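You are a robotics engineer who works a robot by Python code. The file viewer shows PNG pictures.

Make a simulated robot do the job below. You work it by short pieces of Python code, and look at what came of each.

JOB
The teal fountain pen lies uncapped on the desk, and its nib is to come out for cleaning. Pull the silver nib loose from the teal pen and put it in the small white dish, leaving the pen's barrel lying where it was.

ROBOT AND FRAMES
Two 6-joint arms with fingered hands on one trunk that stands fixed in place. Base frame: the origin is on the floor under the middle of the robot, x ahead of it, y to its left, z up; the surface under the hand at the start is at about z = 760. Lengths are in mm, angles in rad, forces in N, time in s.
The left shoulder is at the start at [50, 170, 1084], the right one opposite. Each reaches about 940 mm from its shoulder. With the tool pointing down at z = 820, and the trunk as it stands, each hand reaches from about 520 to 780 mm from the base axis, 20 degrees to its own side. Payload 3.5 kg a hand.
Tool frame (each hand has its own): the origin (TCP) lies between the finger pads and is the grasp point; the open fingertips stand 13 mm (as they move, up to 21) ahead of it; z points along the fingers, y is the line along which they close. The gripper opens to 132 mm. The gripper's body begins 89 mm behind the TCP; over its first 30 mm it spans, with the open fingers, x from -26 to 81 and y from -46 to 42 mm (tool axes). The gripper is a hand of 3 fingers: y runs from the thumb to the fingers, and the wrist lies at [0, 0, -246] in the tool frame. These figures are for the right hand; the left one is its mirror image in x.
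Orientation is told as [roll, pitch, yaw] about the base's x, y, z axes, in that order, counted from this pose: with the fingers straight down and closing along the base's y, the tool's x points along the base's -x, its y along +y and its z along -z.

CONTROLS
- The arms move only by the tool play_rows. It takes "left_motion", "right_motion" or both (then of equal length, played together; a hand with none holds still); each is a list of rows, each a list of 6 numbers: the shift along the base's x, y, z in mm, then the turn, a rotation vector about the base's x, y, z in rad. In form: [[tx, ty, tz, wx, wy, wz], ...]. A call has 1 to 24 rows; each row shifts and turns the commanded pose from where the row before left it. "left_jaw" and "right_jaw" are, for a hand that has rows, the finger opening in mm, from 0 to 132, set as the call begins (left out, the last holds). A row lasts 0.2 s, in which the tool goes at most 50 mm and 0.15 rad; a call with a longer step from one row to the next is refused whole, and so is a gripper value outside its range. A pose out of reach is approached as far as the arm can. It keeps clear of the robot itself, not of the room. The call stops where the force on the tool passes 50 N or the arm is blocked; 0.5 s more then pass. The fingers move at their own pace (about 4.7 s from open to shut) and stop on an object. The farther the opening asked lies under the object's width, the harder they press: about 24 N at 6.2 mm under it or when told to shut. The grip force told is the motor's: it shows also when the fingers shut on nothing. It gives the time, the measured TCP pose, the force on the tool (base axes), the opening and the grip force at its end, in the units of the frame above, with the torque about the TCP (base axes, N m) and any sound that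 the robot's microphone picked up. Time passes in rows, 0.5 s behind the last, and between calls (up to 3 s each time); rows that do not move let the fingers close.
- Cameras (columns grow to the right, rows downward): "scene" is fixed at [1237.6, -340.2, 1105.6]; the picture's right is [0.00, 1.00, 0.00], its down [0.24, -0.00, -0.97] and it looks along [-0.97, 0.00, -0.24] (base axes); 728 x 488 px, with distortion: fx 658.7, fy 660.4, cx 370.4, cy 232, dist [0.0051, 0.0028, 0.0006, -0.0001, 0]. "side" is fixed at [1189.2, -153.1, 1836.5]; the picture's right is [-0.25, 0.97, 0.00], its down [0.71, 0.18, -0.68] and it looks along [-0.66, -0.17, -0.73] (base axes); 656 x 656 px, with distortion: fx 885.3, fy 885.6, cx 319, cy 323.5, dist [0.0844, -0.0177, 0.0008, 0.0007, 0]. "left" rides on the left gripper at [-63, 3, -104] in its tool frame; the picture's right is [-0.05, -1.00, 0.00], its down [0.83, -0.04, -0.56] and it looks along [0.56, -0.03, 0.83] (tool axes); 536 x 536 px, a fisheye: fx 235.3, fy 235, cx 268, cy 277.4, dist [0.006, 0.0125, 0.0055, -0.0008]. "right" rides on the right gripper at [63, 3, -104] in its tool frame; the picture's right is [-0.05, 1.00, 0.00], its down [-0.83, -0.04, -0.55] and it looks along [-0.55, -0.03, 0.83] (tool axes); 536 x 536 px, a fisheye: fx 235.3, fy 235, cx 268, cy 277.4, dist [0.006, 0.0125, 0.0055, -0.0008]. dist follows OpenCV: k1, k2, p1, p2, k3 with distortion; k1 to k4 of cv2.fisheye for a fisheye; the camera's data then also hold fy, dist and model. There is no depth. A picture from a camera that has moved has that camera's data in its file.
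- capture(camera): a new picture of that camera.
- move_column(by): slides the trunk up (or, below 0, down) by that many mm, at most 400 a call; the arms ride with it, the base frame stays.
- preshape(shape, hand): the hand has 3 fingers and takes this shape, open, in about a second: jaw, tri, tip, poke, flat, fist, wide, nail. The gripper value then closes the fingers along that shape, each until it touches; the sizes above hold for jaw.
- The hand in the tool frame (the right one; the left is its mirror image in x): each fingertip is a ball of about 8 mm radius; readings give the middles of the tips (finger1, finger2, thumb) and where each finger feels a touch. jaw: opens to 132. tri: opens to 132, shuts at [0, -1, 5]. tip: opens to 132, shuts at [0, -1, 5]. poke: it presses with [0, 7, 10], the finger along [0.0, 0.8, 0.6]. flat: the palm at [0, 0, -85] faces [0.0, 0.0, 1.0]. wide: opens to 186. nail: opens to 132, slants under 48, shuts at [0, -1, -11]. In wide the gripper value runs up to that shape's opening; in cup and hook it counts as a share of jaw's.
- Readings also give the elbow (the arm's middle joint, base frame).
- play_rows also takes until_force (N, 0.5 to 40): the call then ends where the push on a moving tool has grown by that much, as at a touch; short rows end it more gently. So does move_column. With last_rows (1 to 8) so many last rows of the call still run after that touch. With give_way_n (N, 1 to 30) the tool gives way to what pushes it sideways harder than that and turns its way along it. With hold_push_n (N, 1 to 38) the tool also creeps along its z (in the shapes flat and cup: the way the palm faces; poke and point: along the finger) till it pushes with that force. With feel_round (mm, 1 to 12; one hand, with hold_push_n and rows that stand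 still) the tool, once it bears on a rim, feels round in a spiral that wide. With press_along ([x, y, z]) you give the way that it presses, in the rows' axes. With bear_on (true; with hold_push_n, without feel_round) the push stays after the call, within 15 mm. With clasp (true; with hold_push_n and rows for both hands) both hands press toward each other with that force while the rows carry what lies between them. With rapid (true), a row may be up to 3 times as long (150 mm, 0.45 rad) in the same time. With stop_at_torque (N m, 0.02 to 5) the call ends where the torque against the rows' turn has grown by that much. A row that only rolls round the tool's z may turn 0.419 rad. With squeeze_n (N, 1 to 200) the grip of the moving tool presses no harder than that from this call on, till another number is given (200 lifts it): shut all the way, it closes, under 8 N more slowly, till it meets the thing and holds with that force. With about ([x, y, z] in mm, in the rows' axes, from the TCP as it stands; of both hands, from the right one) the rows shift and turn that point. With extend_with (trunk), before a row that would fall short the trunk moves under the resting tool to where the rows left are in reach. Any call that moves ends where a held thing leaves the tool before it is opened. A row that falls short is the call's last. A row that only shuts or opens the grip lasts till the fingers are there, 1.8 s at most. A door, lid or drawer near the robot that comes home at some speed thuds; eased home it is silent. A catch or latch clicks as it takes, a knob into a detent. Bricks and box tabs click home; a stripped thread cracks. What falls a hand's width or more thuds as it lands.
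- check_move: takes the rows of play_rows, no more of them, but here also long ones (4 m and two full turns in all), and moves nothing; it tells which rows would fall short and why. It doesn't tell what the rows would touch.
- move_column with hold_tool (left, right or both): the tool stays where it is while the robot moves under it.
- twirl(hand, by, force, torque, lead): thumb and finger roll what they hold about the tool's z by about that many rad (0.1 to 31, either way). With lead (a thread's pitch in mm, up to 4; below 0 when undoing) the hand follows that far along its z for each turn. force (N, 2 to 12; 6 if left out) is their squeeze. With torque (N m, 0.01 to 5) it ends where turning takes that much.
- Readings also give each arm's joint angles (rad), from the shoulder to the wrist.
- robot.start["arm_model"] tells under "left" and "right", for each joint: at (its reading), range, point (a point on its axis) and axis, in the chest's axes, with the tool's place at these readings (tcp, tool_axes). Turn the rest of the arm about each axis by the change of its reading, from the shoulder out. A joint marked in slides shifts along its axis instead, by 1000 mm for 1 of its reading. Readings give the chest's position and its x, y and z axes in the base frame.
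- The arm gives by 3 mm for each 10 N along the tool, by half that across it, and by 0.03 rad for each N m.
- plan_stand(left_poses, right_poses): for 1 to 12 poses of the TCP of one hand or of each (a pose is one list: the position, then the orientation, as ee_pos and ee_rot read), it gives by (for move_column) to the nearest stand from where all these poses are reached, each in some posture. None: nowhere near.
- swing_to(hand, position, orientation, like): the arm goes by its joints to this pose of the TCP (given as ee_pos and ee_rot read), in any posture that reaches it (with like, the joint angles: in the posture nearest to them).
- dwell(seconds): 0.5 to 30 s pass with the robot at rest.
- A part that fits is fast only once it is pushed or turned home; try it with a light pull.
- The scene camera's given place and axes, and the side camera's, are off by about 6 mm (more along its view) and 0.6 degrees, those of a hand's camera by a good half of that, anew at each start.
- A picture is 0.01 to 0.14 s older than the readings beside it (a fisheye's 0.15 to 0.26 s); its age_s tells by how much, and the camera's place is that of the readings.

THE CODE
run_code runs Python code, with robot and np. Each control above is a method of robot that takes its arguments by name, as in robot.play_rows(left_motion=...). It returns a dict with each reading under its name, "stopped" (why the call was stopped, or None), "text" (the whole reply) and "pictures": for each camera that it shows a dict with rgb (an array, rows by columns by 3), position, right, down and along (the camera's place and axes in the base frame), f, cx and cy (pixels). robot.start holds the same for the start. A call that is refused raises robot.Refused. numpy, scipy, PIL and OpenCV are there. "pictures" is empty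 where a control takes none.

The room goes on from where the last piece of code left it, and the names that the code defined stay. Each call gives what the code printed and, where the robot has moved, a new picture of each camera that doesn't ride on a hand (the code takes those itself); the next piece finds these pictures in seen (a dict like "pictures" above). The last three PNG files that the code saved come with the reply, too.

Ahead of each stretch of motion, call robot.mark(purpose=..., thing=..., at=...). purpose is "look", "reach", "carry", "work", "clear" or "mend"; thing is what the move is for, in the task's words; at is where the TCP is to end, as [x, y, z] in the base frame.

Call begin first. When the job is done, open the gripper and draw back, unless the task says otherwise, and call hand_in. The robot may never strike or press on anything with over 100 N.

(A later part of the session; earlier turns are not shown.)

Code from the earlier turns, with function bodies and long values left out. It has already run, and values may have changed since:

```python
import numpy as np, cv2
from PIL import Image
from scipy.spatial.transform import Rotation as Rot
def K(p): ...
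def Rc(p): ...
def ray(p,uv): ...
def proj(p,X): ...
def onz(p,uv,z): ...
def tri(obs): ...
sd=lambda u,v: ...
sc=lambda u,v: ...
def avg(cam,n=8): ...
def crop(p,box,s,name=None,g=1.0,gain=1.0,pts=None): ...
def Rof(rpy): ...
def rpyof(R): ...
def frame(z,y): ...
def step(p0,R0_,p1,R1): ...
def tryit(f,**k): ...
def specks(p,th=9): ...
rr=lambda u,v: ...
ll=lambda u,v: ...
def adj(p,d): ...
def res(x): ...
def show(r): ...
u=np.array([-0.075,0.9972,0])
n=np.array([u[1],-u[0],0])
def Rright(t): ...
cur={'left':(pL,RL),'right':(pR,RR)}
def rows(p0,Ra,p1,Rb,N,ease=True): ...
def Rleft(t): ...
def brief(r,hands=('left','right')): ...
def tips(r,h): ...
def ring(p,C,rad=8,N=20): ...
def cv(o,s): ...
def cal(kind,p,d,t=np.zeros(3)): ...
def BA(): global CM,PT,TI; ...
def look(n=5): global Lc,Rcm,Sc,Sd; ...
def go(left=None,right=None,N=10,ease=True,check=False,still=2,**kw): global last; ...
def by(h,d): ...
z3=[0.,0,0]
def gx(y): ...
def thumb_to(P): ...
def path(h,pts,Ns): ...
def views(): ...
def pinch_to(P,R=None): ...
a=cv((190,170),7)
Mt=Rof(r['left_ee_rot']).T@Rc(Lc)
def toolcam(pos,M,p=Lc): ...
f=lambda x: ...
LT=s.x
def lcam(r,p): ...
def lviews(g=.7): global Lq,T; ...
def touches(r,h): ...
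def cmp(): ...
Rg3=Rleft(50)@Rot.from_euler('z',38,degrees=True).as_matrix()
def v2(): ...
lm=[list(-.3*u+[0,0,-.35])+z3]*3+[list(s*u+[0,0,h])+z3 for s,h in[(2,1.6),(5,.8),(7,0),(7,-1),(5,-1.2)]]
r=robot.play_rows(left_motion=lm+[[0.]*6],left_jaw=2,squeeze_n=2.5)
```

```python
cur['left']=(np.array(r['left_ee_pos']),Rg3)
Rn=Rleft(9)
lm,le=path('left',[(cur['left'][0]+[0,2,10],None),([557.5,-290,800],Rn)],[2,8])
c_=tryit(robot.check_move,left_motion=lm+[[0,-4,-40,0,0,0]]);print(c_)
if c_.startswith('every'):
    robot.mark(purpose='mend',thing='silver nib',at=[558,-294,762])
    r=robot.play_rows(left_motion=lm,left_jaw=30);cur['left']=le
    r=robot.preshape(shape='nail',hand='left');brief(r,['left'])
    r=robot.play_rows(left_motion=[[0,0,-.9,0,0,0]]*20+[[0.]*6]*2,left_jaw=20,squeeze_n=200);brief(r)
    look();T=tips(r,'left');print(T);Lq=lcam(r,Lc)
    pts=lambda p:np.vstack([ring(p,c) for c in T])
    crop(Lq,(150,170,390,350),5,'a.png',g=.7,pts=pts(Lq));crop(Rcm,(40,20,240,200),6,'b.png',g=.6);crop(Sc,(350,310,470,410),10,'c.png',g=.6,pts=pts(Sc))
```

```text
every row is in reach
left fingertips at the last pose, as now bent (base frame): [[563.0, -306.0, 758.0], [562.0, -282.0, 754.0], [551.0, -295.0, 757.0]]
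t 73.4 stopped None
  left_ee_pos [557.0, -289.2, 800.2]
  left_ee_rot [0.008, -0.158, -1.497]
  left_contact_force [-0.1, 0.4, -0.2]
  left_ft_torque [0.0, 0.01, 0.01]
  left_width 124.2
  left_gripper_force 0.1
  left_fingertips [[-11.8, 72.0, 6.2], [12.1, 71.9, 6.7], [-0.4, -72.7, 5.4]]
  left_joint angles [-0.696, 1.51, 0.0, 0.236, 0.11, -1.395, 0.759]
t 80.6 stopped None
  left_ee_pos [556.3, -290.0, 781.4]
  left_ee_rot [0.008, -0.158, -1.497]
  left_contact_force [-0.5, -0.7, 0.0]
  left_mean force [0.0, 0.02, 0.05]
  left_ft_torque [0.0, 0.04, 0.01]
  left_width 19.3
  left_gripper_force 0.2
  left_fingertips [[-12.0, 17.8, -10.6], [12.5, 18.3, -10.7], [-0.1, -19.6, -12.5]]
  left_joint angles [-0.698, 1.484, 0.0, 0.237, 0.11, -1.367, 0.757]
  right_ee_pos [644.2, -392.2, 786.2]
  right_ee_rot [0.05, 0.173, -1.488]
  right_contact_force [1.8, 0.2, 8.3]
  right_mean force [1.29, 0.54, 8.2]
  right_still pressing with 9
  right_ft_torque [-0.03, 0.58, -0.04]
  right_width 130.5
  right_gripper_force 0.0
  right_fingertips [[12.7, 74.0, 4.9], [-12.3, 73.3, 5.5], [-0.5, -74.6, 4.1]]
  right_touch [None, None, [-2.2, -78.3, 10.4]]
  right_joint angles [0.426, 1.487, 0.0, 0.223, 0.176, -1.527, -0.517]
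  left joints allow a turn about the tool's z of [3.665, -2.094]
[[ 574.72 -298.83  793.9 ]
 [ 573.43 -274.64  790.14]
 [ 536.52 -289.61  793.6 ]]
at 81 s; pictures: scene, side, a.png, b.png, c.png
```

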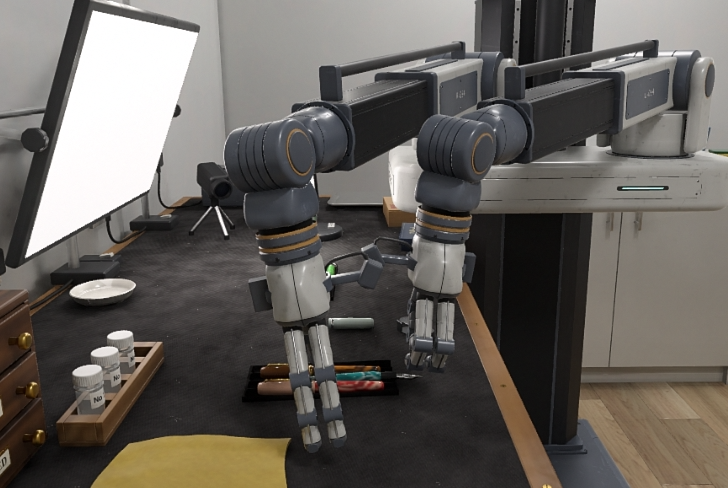

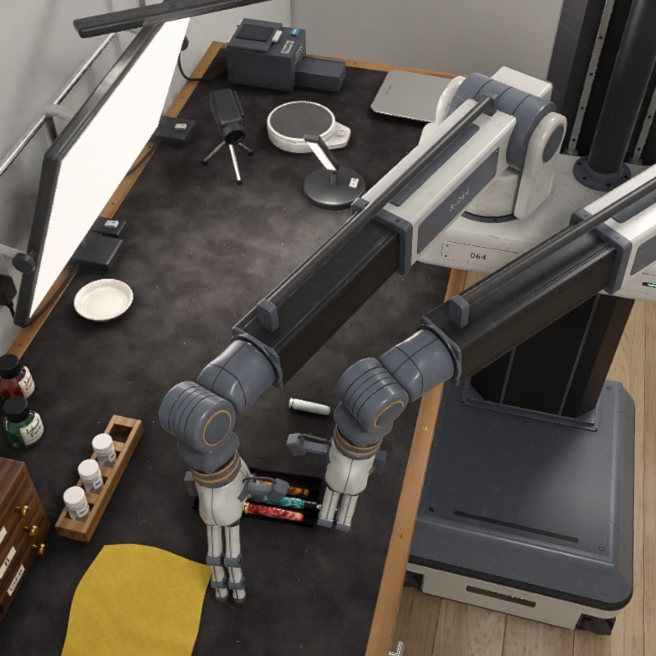

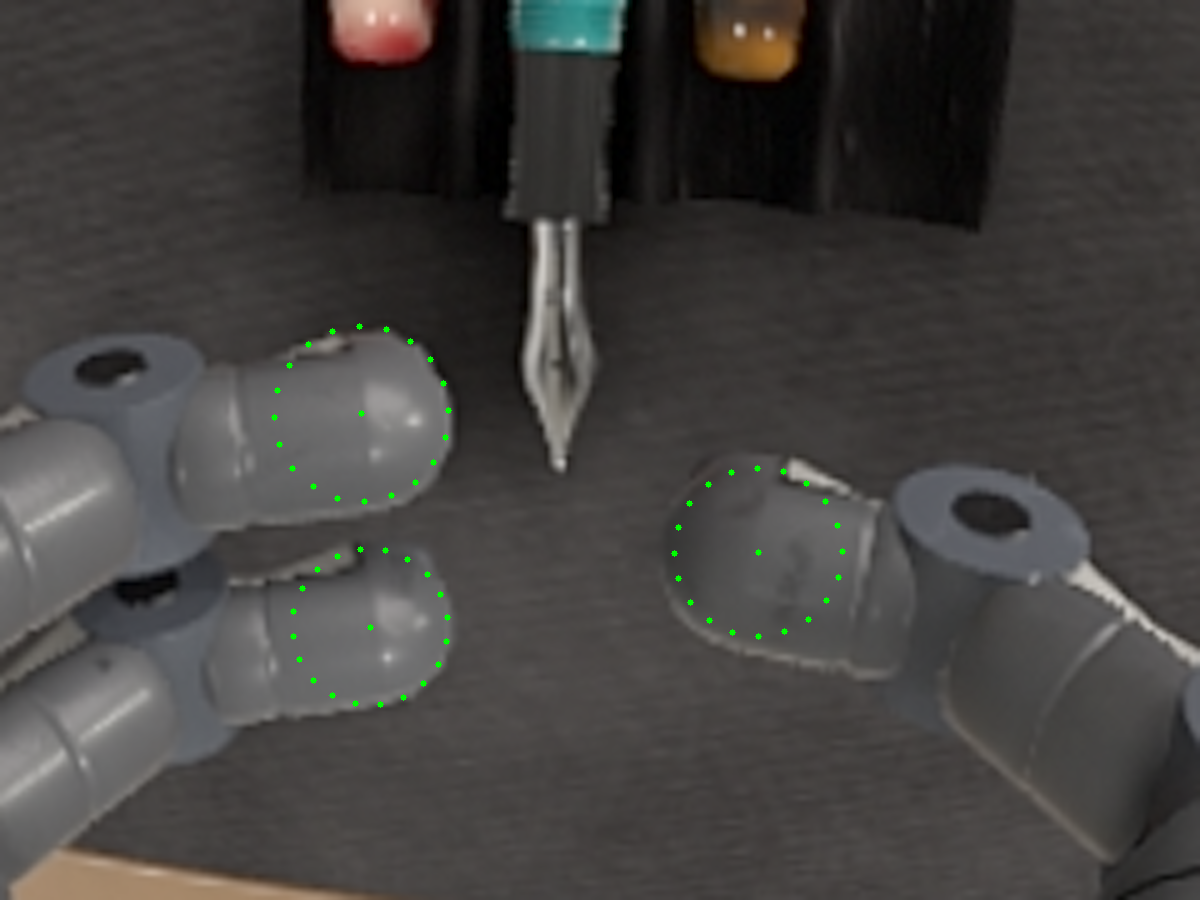

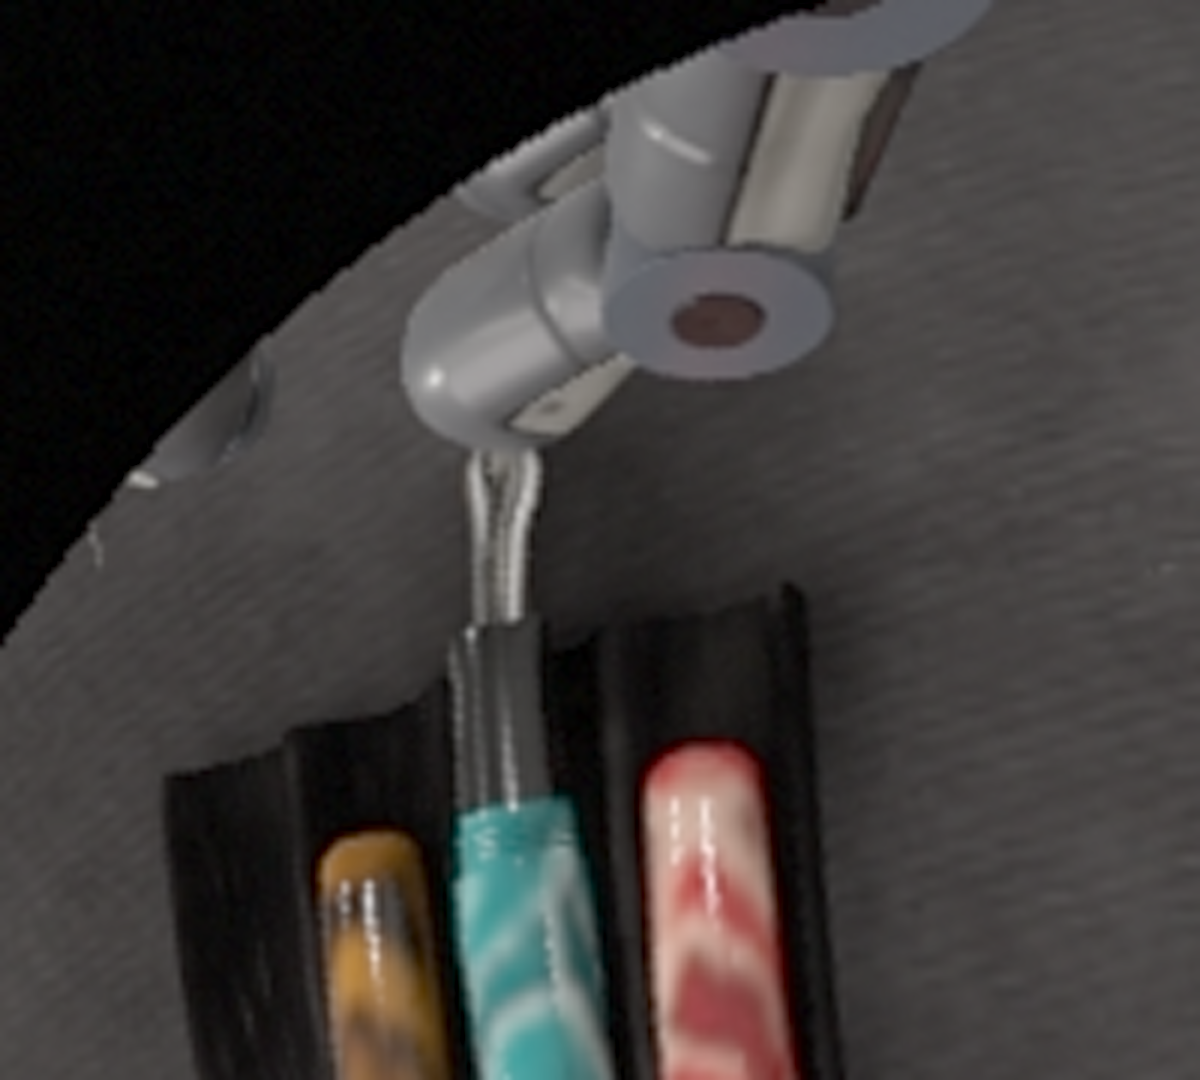

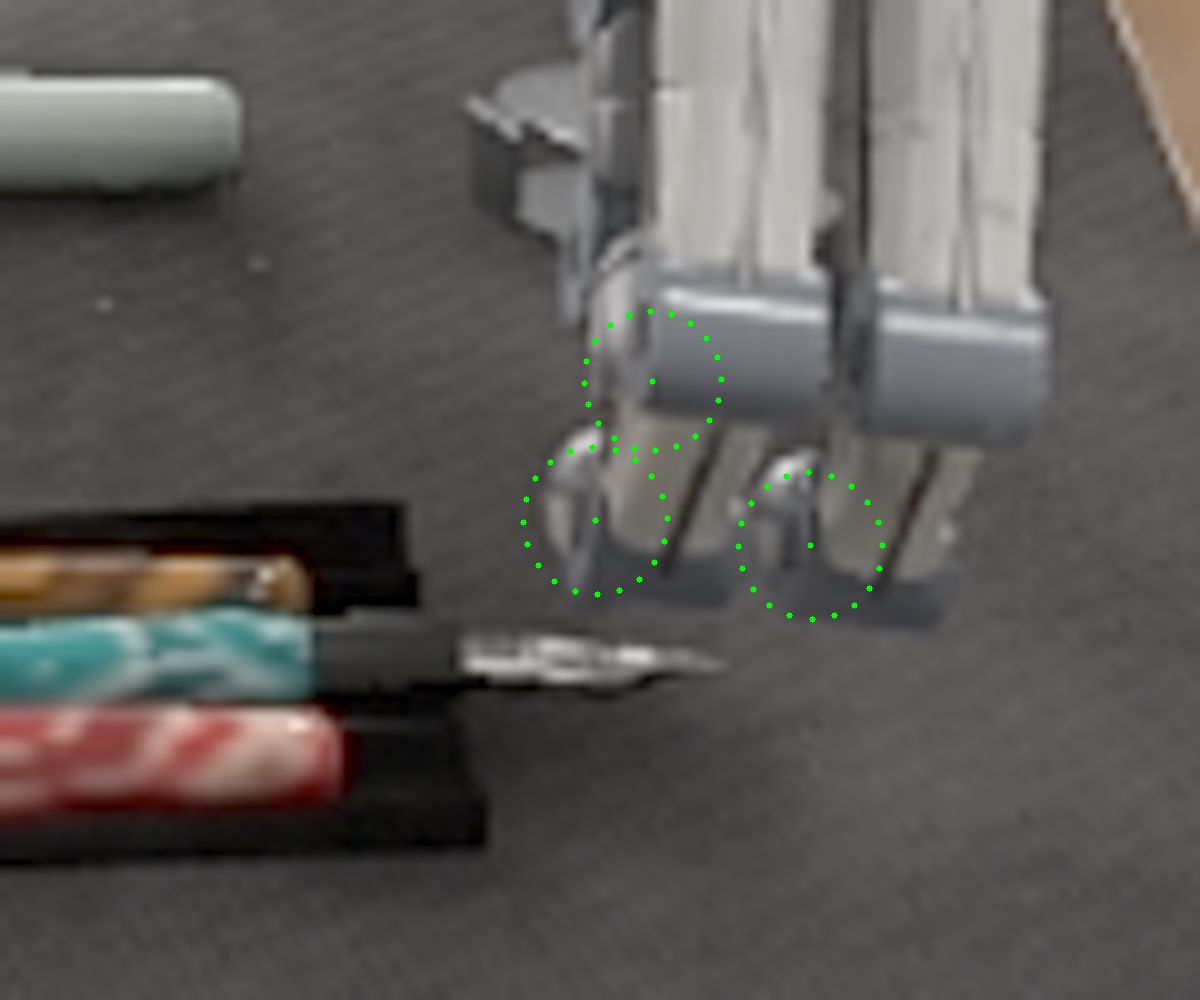

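```python
a5=cv((150,170),5);c1=cv((350,310),10);b6=cv((40,20),6)
tc=toolcam(LT,Mt)
def onx(p,uv,x): o,d=ray(p,uv);return o+d*(x-o[0])/d[0]
print('nail f1',onx(tc,a5(110,368),-21.5),'f2',onx(tc,a5(146,586),2.5),'th',onx(tc,a5(991,515),-10),r['left_fingertips'])
print('tip f1',onx(tc,a(73,463),-21.5),'th',onx(tc,a(855,677),-10))
X,e=tri([(Lq,a5(110,368)),(Rcm,b6(718,320))]);print((X-r['left_ee_pos'])@Rof(r['left_ee_rot']),e)
X,e=tri([(Lq,a5(364,413)),(Rcm,b6(490,360))]);print((X-r['left_ee_pos'])@Rof(r['left_ee_rot']),e)
for k,A_,C_ in [('base',(556,218),(463,635)),('tip',(559,473),(733,665)),('sh+',(522,362),(618,686)),('tealend',(567,53),(312,657)),('trayFR',(304,192),(484,797))]:
    print(k,*tri([(Lq,a5(*A_)),(Sc,c1(*C_))]))
print(onz(Lq,a5(600,362),768),onz(Lq,a5(532,240),771),onz(Lq,a5(581,240),771))
```

```text
nail f1 [-21.5   36.65 -21.79] f2 [  2.5   38.1  -19.17] th [-10.   -38.66 -19.79] [[-12.0, 17.8, -10.6], [12.5, 18.3, -10.7], [-0.1, -19.6, -12.5]]
tip f1 [-21.5   26.4  -13.94] th [-10.   -22.69 -16.05]
[-18.6   39.37 -15.85] [0.0, 0.0]
[-12.36  17.41 -11.29] [0.0, 0.0]
base [ 559.47 -313.84  772.44] [1.2, 1.2]
tip [ 555.64 -282.74  766.26] [1.6, 1.6]
sh+ [ 561.4  -296.14  766.82] [1.3, 1.3]
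tealend [ 560.52 -331.08  770.51] [1.2, 1.2]
trayFR [ 587.56 -312.87  766.75] [1.4, 1.4]
[ 552.83 -298.87  768.  ] [ 561.76 -312.21  771.  ] [ 556.64 -312.83  771.  ]
at 81 s; pictures: none, as the robot has not moved
```

```python
def Rnail(t,yaw,roll):
    ax_=Rot.from_euler('z',yaw,degrees=True).as_matrix()
    return Rot.from_rotvec(-np.radians(roll)*(ax_@u)).as_matrix()@ax_@Rleft(t)
pn=np.array([0,-.6,-11.5])
def nail_to(P,R): return (np.array(P,float)-R@pn,R)
cur['left']=(np.array(r['left_ee_pos']),Rn)
Rn2=Rnail(4,8.5,3)
t=nail_to([556.2,-295.7,777],Rn2);c_=go(left=t,N=6,check=True);print(c_)
print(go(left=nail_to([555.5,-291,772],Rnail(-1,8.5,3)),N=6,check=True))
if c_.startswith('every'):
    robot.mark(purpose='reach',thing='silver nib',at=list(map(float,t[0]-[0,0,7])))
    r=go(left=t,N=6,left_jaw=13);brief(r,['left'])
def v3():
    global T,Lq
    look();T=tips(r,'left');print(T);Lq=lcam(r,Lc)
    pts=lambda p:np.vstack([ring(p,c) for c in T])
    crop(Lq,(180,200,340,340),8,'a.png',g=.7,pts=pts(Lq));crop(Rcm,(60,40,220,180),7,'b.png',g=.6);crop(Sc,(350,320,470,410),10,'c.png',g=.6,pts=pts(Sc))
    print([None if t is None else t-c_ for t,c_ in zip(touches(r,'left'),T)])
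v3()
```

```text
every row is in reach
left fingertips at the last pose, as now bent (base frame): [[578.0, -303.0, 779.0], [573.0, -279.0, 778.0], [540.0, -299.0, 777.0]]
every row is in reach
left fingertips at the last pose, as now bent (base frame): [[578.0, -298.0, 773.0], [572.0, -275.0, 774.0], [539.0, -295.0, 773.0]]
t 82.4 stopped None
  left_ee_pos [558.2, -296.7, 766.1]
  left_ee_rot [0.056, -0.075, -1.351]
  left_contact_force [0.6, 0.3, -0.1]
  left_mean force [-0.06, 0.15, -0.18]
  left_ft_torque [-0.02, -0.01, 0.01]
  left_width 12.7
  left_gripper_force 0.1
  left_fingertips [[-11.6, 14.7, -11.3], [12.6, 15.3, -11.4], [0.2, -14.8, -11.7]]
  left_joint angles [-0.744, 1.464, 0.0, 0.25, -0.003, -1.37, 0.965]
  left joints allow a turn about the tool's z of [3.84, -1.92]
[[ 574.23 -304.04  779.04]
 [ 569.55 -280.35  777.36]
 [ 542.92 -299.08  776.91]]
[None, None, None]
at 82 s; pictures: scene, side, a.png, b.png, c.png
```

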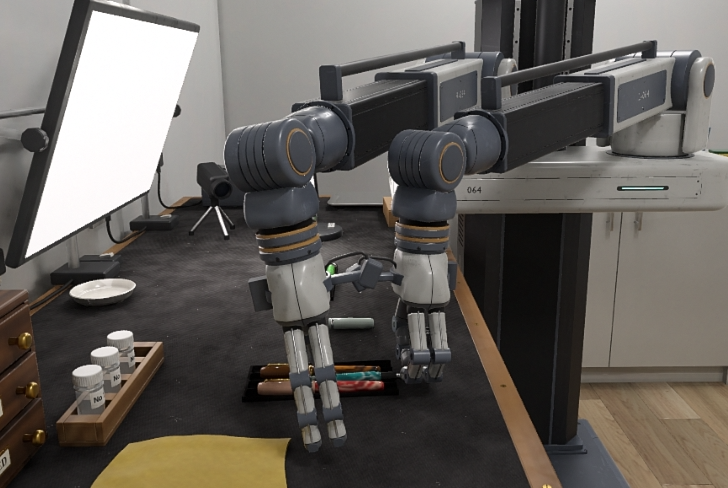

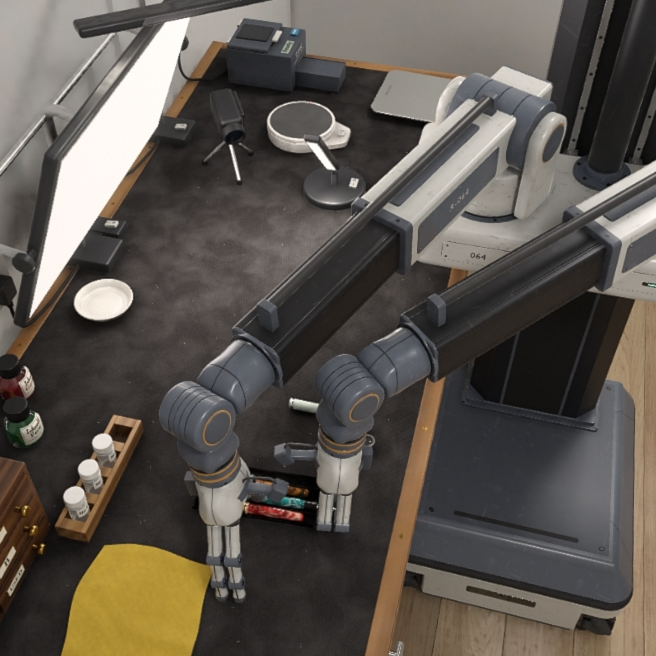

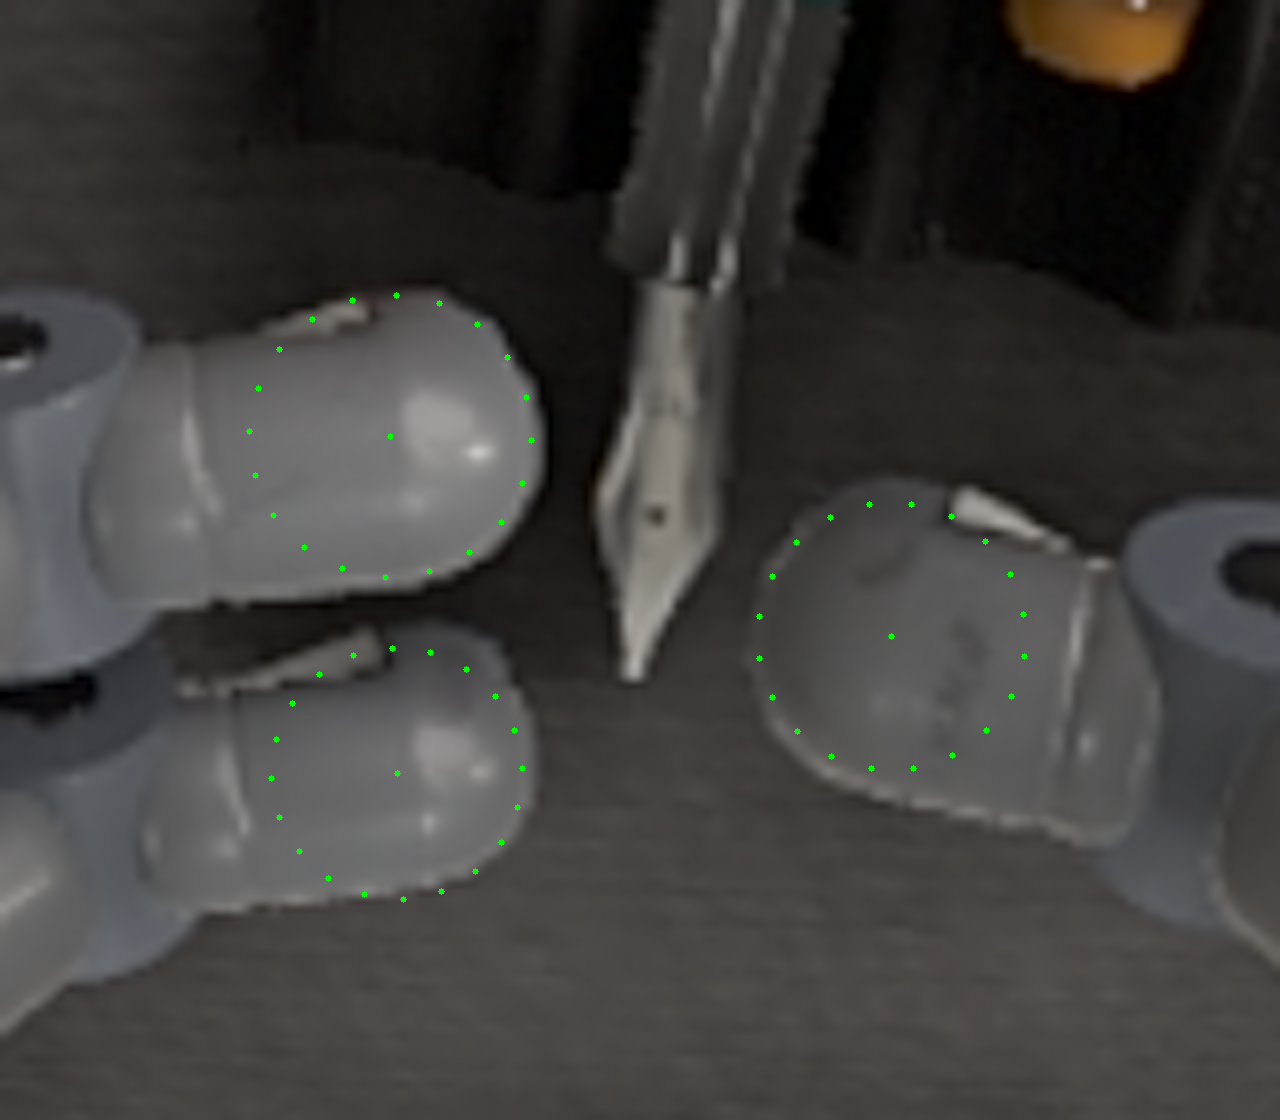

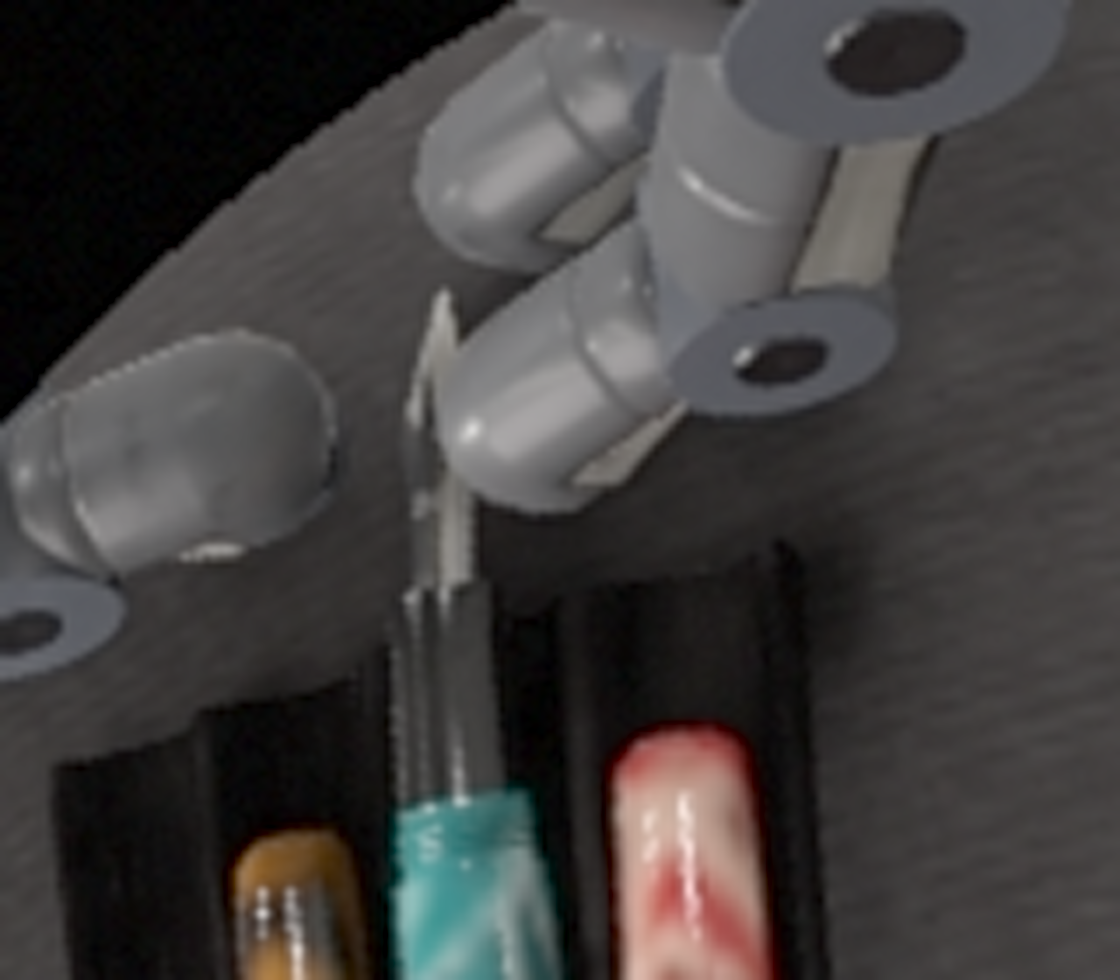

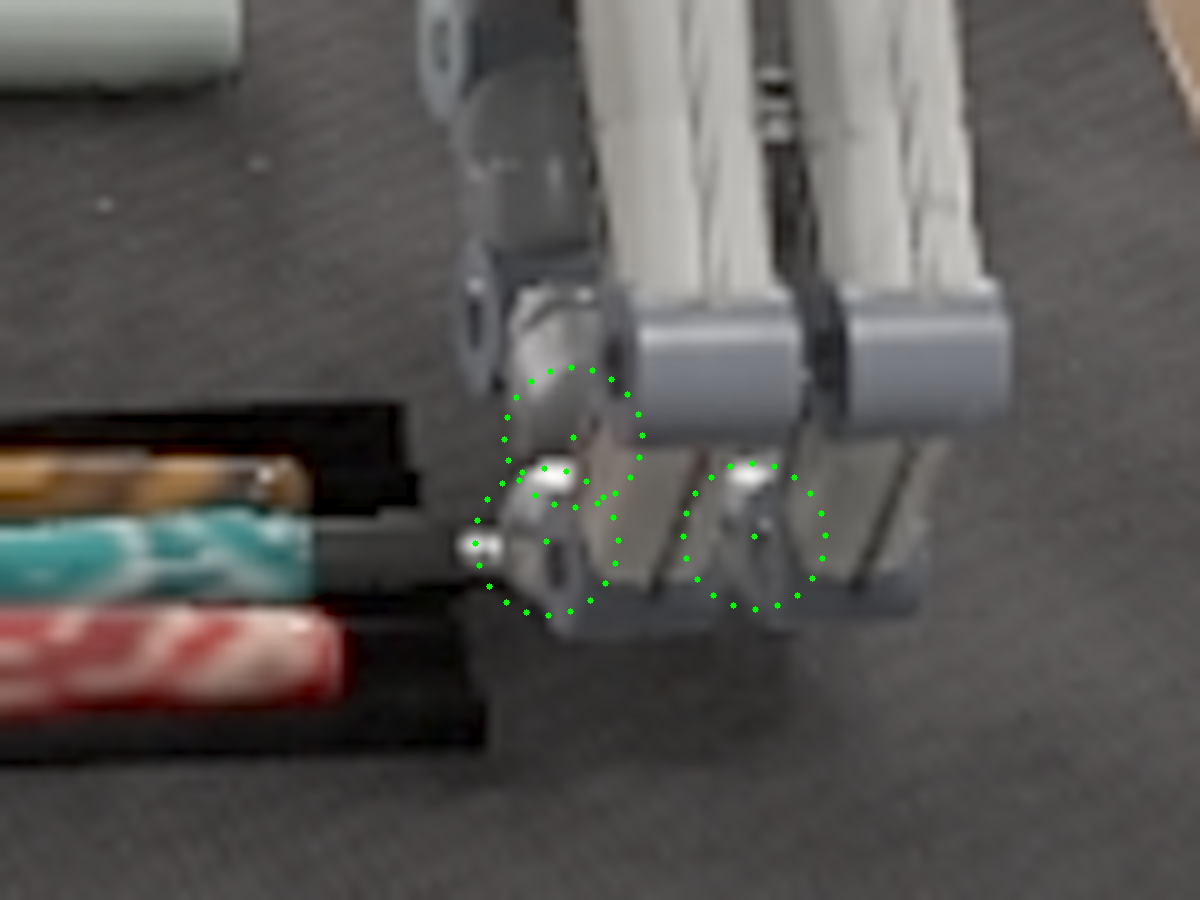

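```python
a8=cv((180,200),8)
nb=onz(Lq,a8(688,288),772.6);nt=onz(Lq,a8(631,682),767);s1=onz(Lq,a8(594,508),767.7);s2=onz(Lq,a8(724,535),767.7)
print(nb,nt,s1,s2)
aa=nt-nb;aa[2]=0;aa/=np.linalg.norm(aa);mm=np.array([aa[1],-aa[0],0])
Rr=Rof(r['left_ee_rot']);p=np.array(r['left_ee_pos'])
cl=np.array([p+Rr@q for q in([-12,9.7,-11],[12,9.7,-11],[0,-10.5,-12])]);SL=np.c_[(cl-nb)@aa,(cl-nb)@mm];print(SL,(nt-nb)@aa,(s1-nb)@aa,(s2-nb)@aa)
d=(6.8-SL[0,0])*aa-((SL[0,1]-10.1)+(SL[2,1]+11.6))/2*mm;print(d)
r=robot.play_rows(left_motion=[list(d/2+[0,0,-1.8])+z3]*2+[[0,0,-.9,0,0,0]]*8,until_force=1.3);brief(r,['left'])
v3()
```

```text
[ 560.22 -315.01  772.6 ] [ 556.33 -285.21  767.  ] [ 561.88 -297.38  767.7 ] [ 553.47 -298.    767.7 ]
[[  8.18  10.4 ]
 [ 32.01   8.24]
 [ 18.27 -10.82]] 30.056828765950474 17.271303732296232 17.74333176485406
[-0.35 -1.43 -0.  ]
t 84.8 stopped stopped in row 9 (left hand): the force on the tool changed by as much as was asked; the commanded pose now lies on the row's line, as far along as the tool got
  left_ee_pos [557.9, -297.0, 757.5]
  left_ee_rot [0.056, -0.075, -1.351]
  left_contact_force [0.6, 0.7, -0.7]
  left_ft_torque [-0.02, 0.01, 0.0]
  left_width 13.0
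  left_gripper_force 0.0
  left_fingertips [[-11.6, 14.7, -11.3], [12.5, 14.2, -11.1], [0.8, -16.3, -12.1]]
  left_touch [None, None, [1.5, -16.1, -3.2]]
  left_joint angles [-0.744, 1.452, 0.0, 0.251, -0.003, -1.358, 0.965]
  left joints allow a turn about the tool's z of [3.84, -1.92]
  stopped in row 9 (left hand) the force on the tool changed by as much as was asked; the commanded pose now lies on the row's line, as far along as the tool got
[[ 573.93 -304.34  770.44]
 [ 568.22 -281.01  768.41]
 [ 541.   -299.1   768.58]]
[None, None, array([ 0.67,  0.18, -8.9 ])]
at 85 s; pictures: scene, side, a.png, b.png, c.png
```

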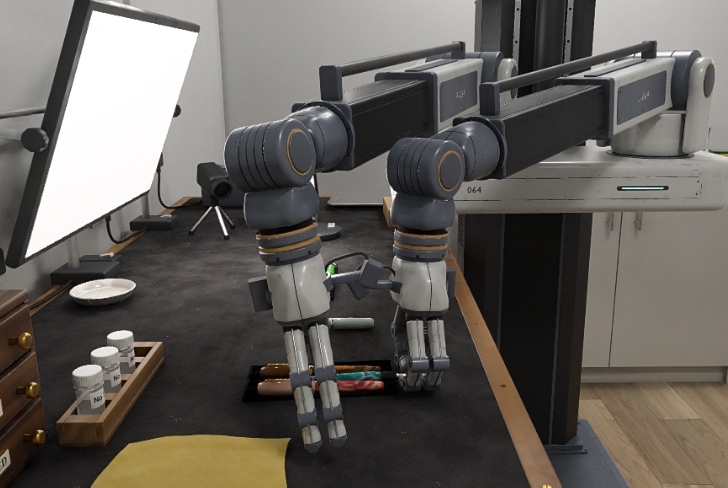

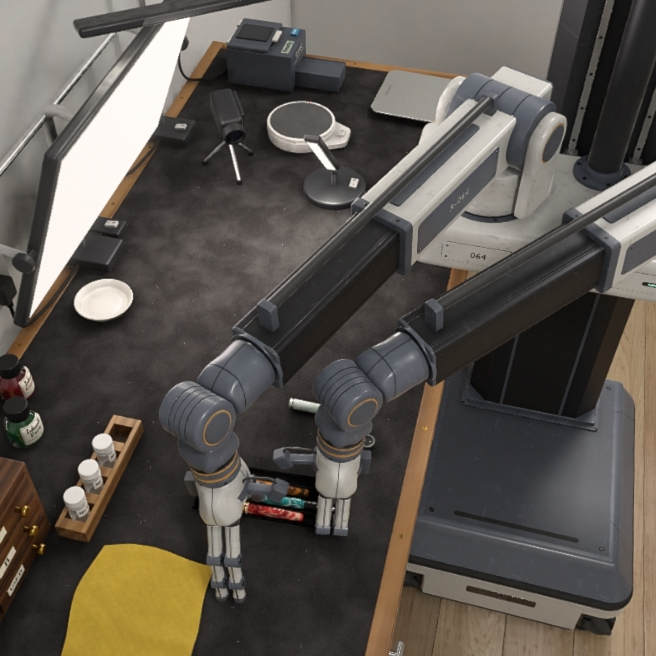

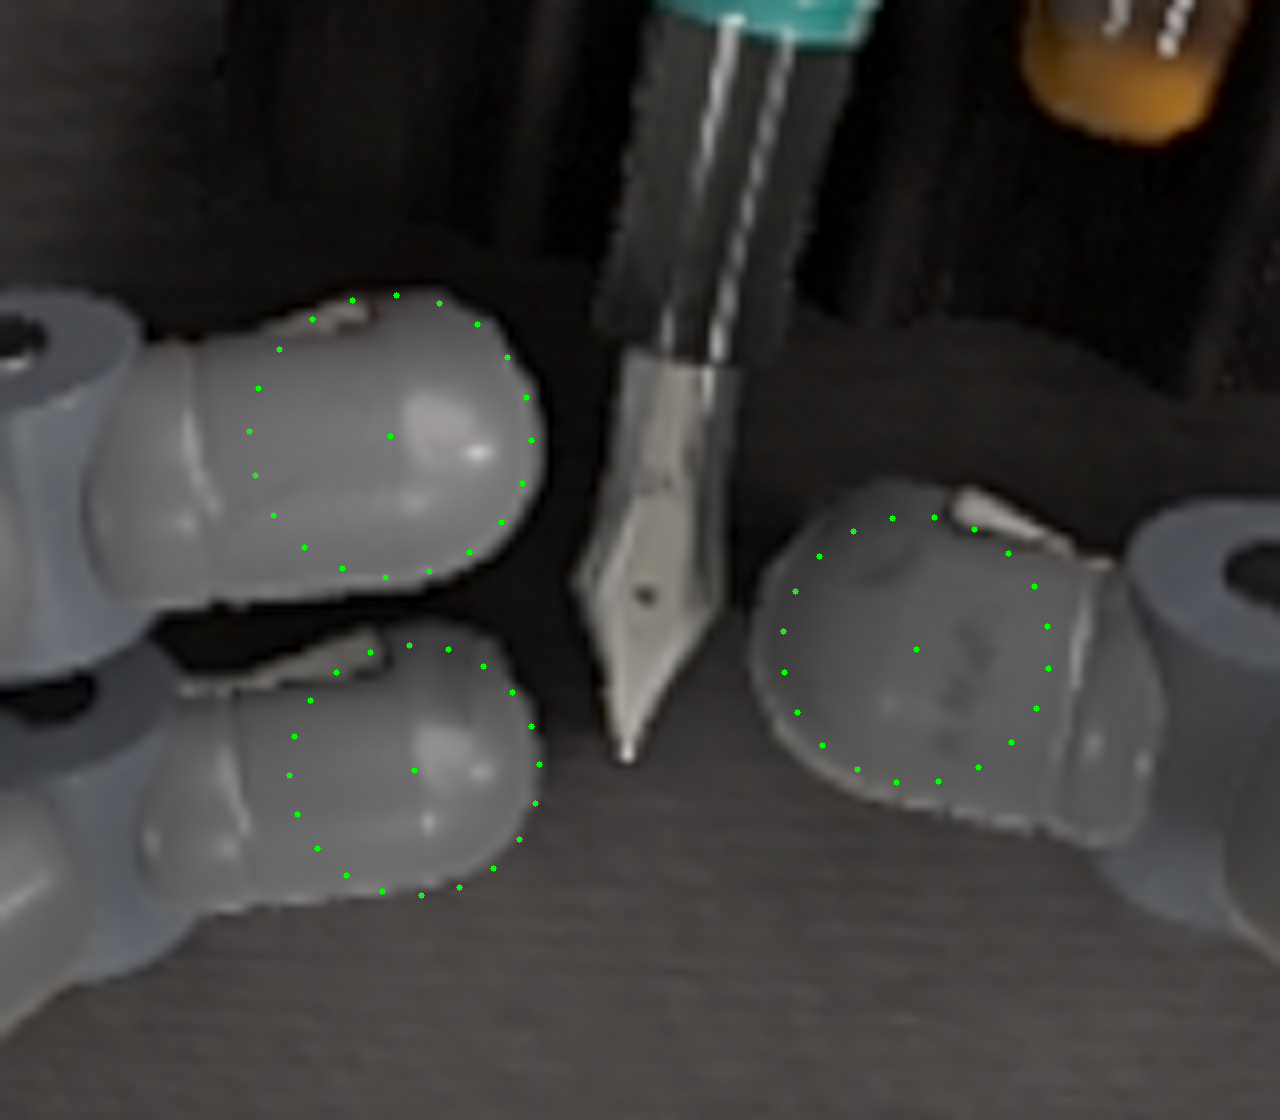

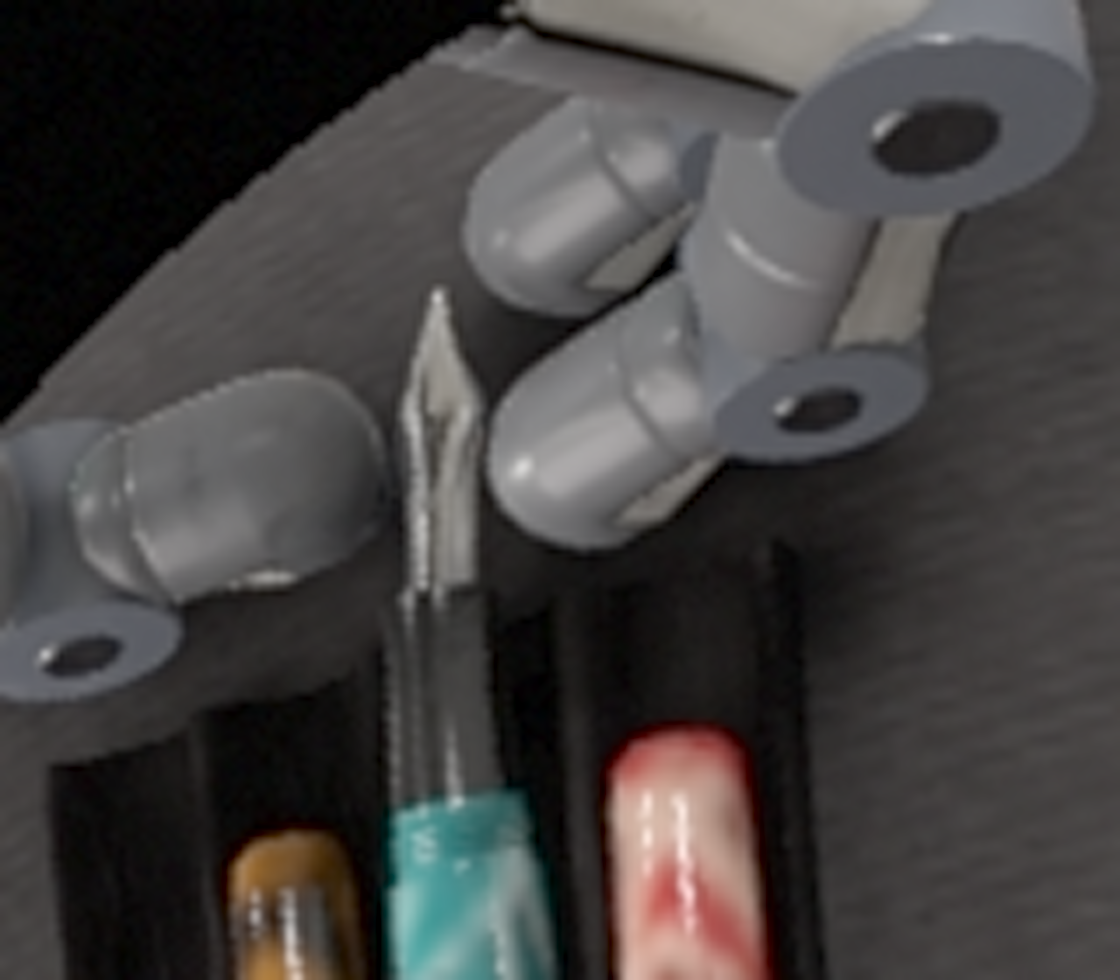

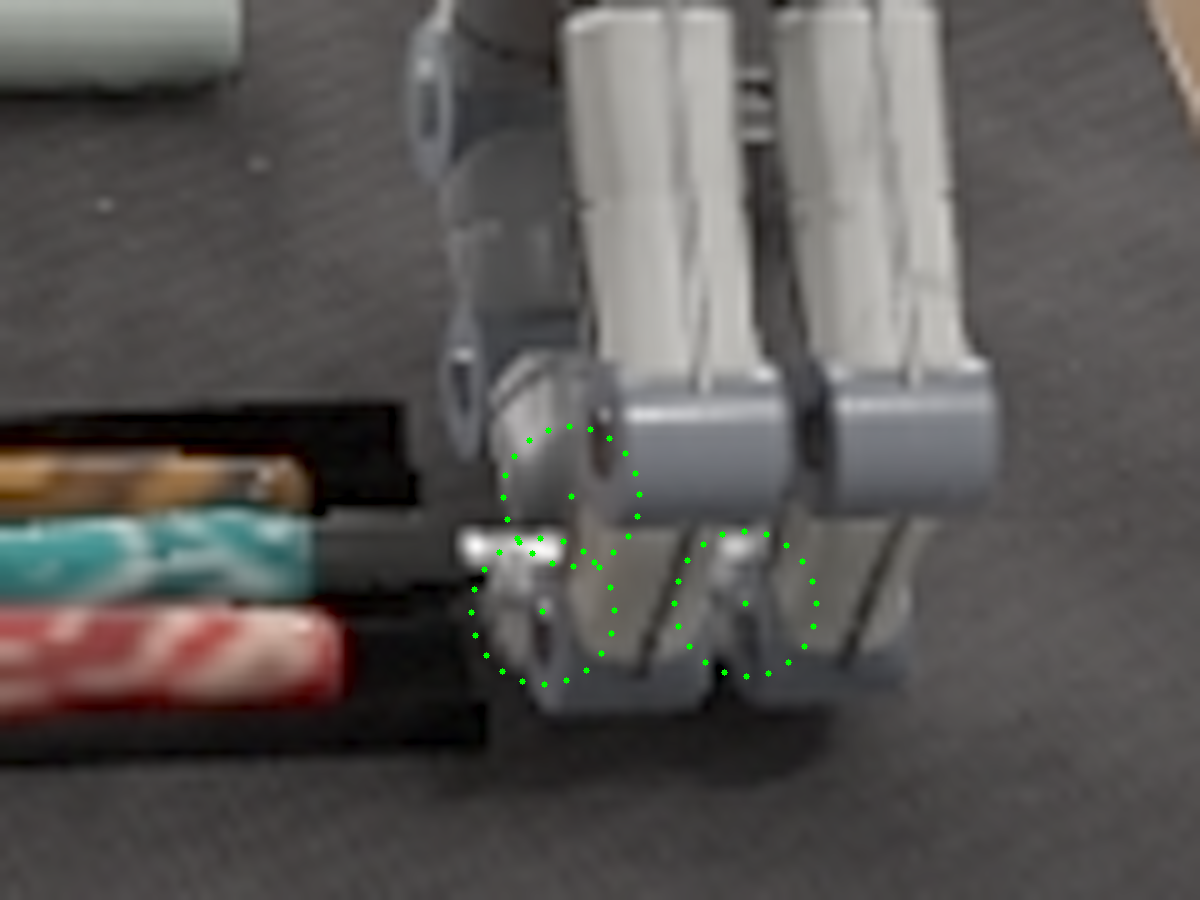

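```python
robot.mark(purpose='work',thing='silver nib',at=list(map(float,np.array(r['left_ee_pos'])+12*u+[0,0,1.5])))
cur['left']=(np.array(r['left_ee_pos']),Rn2);Pc=cur['left'][0]+Rn2@pn
r=robot.play_rows(left_motion=[[0.]*6]*2,left_jaw=0,squeeze_n=5);brief(r,['left'])
Lmid=robot.capture(camera='left')['pictures']['left']
Rn3=Rnail(0,8.5,3)
r=go(left=nail_to(Pc+12*u+[0,0,1.6],Rn3),N=4,still=0);brief(r)
v3()
Image.fromarray(np.hstack([crop(Lmid,(215,200,315,330),7,g=.7),crop(Lc,(215,200,315,330),7,g=.7)])).save('a.png')
```

```text
t 86.2 stopped None
  left_ee_pos [557.8, -297.0, 757.5]
  left_ee_rot [0.056, -0.075, -1.351]
  left_contact_force [0.6, 1.3, 0.9]
  left_mean force [0.08, 0.22, 0.72]
  left_ft_torque [0.0, -0.01, 0.02]
  left_width 3.0
  left_gripper_force 4.7
  left_fingertips [[-11.8, 8.7, -12.0], [12.0, 8.1, -10.7], [0.3, -11.7, -13.2]]
  left_touch [[-10.3, 2.7, -9.9], [10.0, 2.0, -8.2], [-0.6, -3.7, -8.6]]
  left_joint angles [-0.744, 1.452, 0.0, 0.251, -0.003, -1.358, 0.965]
  left joints allow a turn about the tool's z of [3.84, -1.92]
t 87.4 stopped None
  left_ee_pos [557.9, -284.2, 758.9]
  left_ee_rot [0.056, -0.003, -1.342]
  left_contact_force [-0.2, 1.1, 0.6]
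  left_ft_torque [-0.01, 0.02, -0.02]
  left_width 1.5
  left_gripper_force 4.8
  left_fingertips [[-12.3, 8.1, -11.0], [11.7, 6.9, -11.8], [-0.4, -10.7, -13.4]]
  left_touch [[-9.5, 1.3, -8.9], [7.4, 1.1, -4.7], [-3.7, -3.7, -6.0]]
  left_joint angles [-0.745, 1.456, 0.0, 0.257, -0.045, -1.421, 0.981]
  right_ee_pos [644.4, -392.1, 786.4]
  right_ee_rot [0.048, 0.175, -1.489]
  right_contact_force [1.9, 0.4, 9.0]
  right_still pressing with 9
  right_ft_torque [-0.02, 0.6, -0.02]
  right_width 131.9
  right_gripper_force 0.0
  right_fingertips [[12.7, 74.0, 4.9], [-12.3, 73.3, 5.5], [-0.2, -75.0, 4.1]]
  right_touch [None, None, [-2.0, -77.5, 11.4]]
  right_joint angles [0.424, 1.487, 0.0, 0.225, 0.175, -1.531, -0.515]
  left joints allow a turn about the tool's z of [3.84, -1.92]
[[ 567.96 -294.45  770.37]
 [ 561.3  -271.36  771.03]
 [ 546.85 -287.15  771.68]]
[array([-7.13,  1.21, -2.49]), array([-4.27, -5.43, -7.4 ]), array([ 7.96, -1.56, -6.99])]
at 88 s; pictures: scene, side, b.png, c.png, a.png
```

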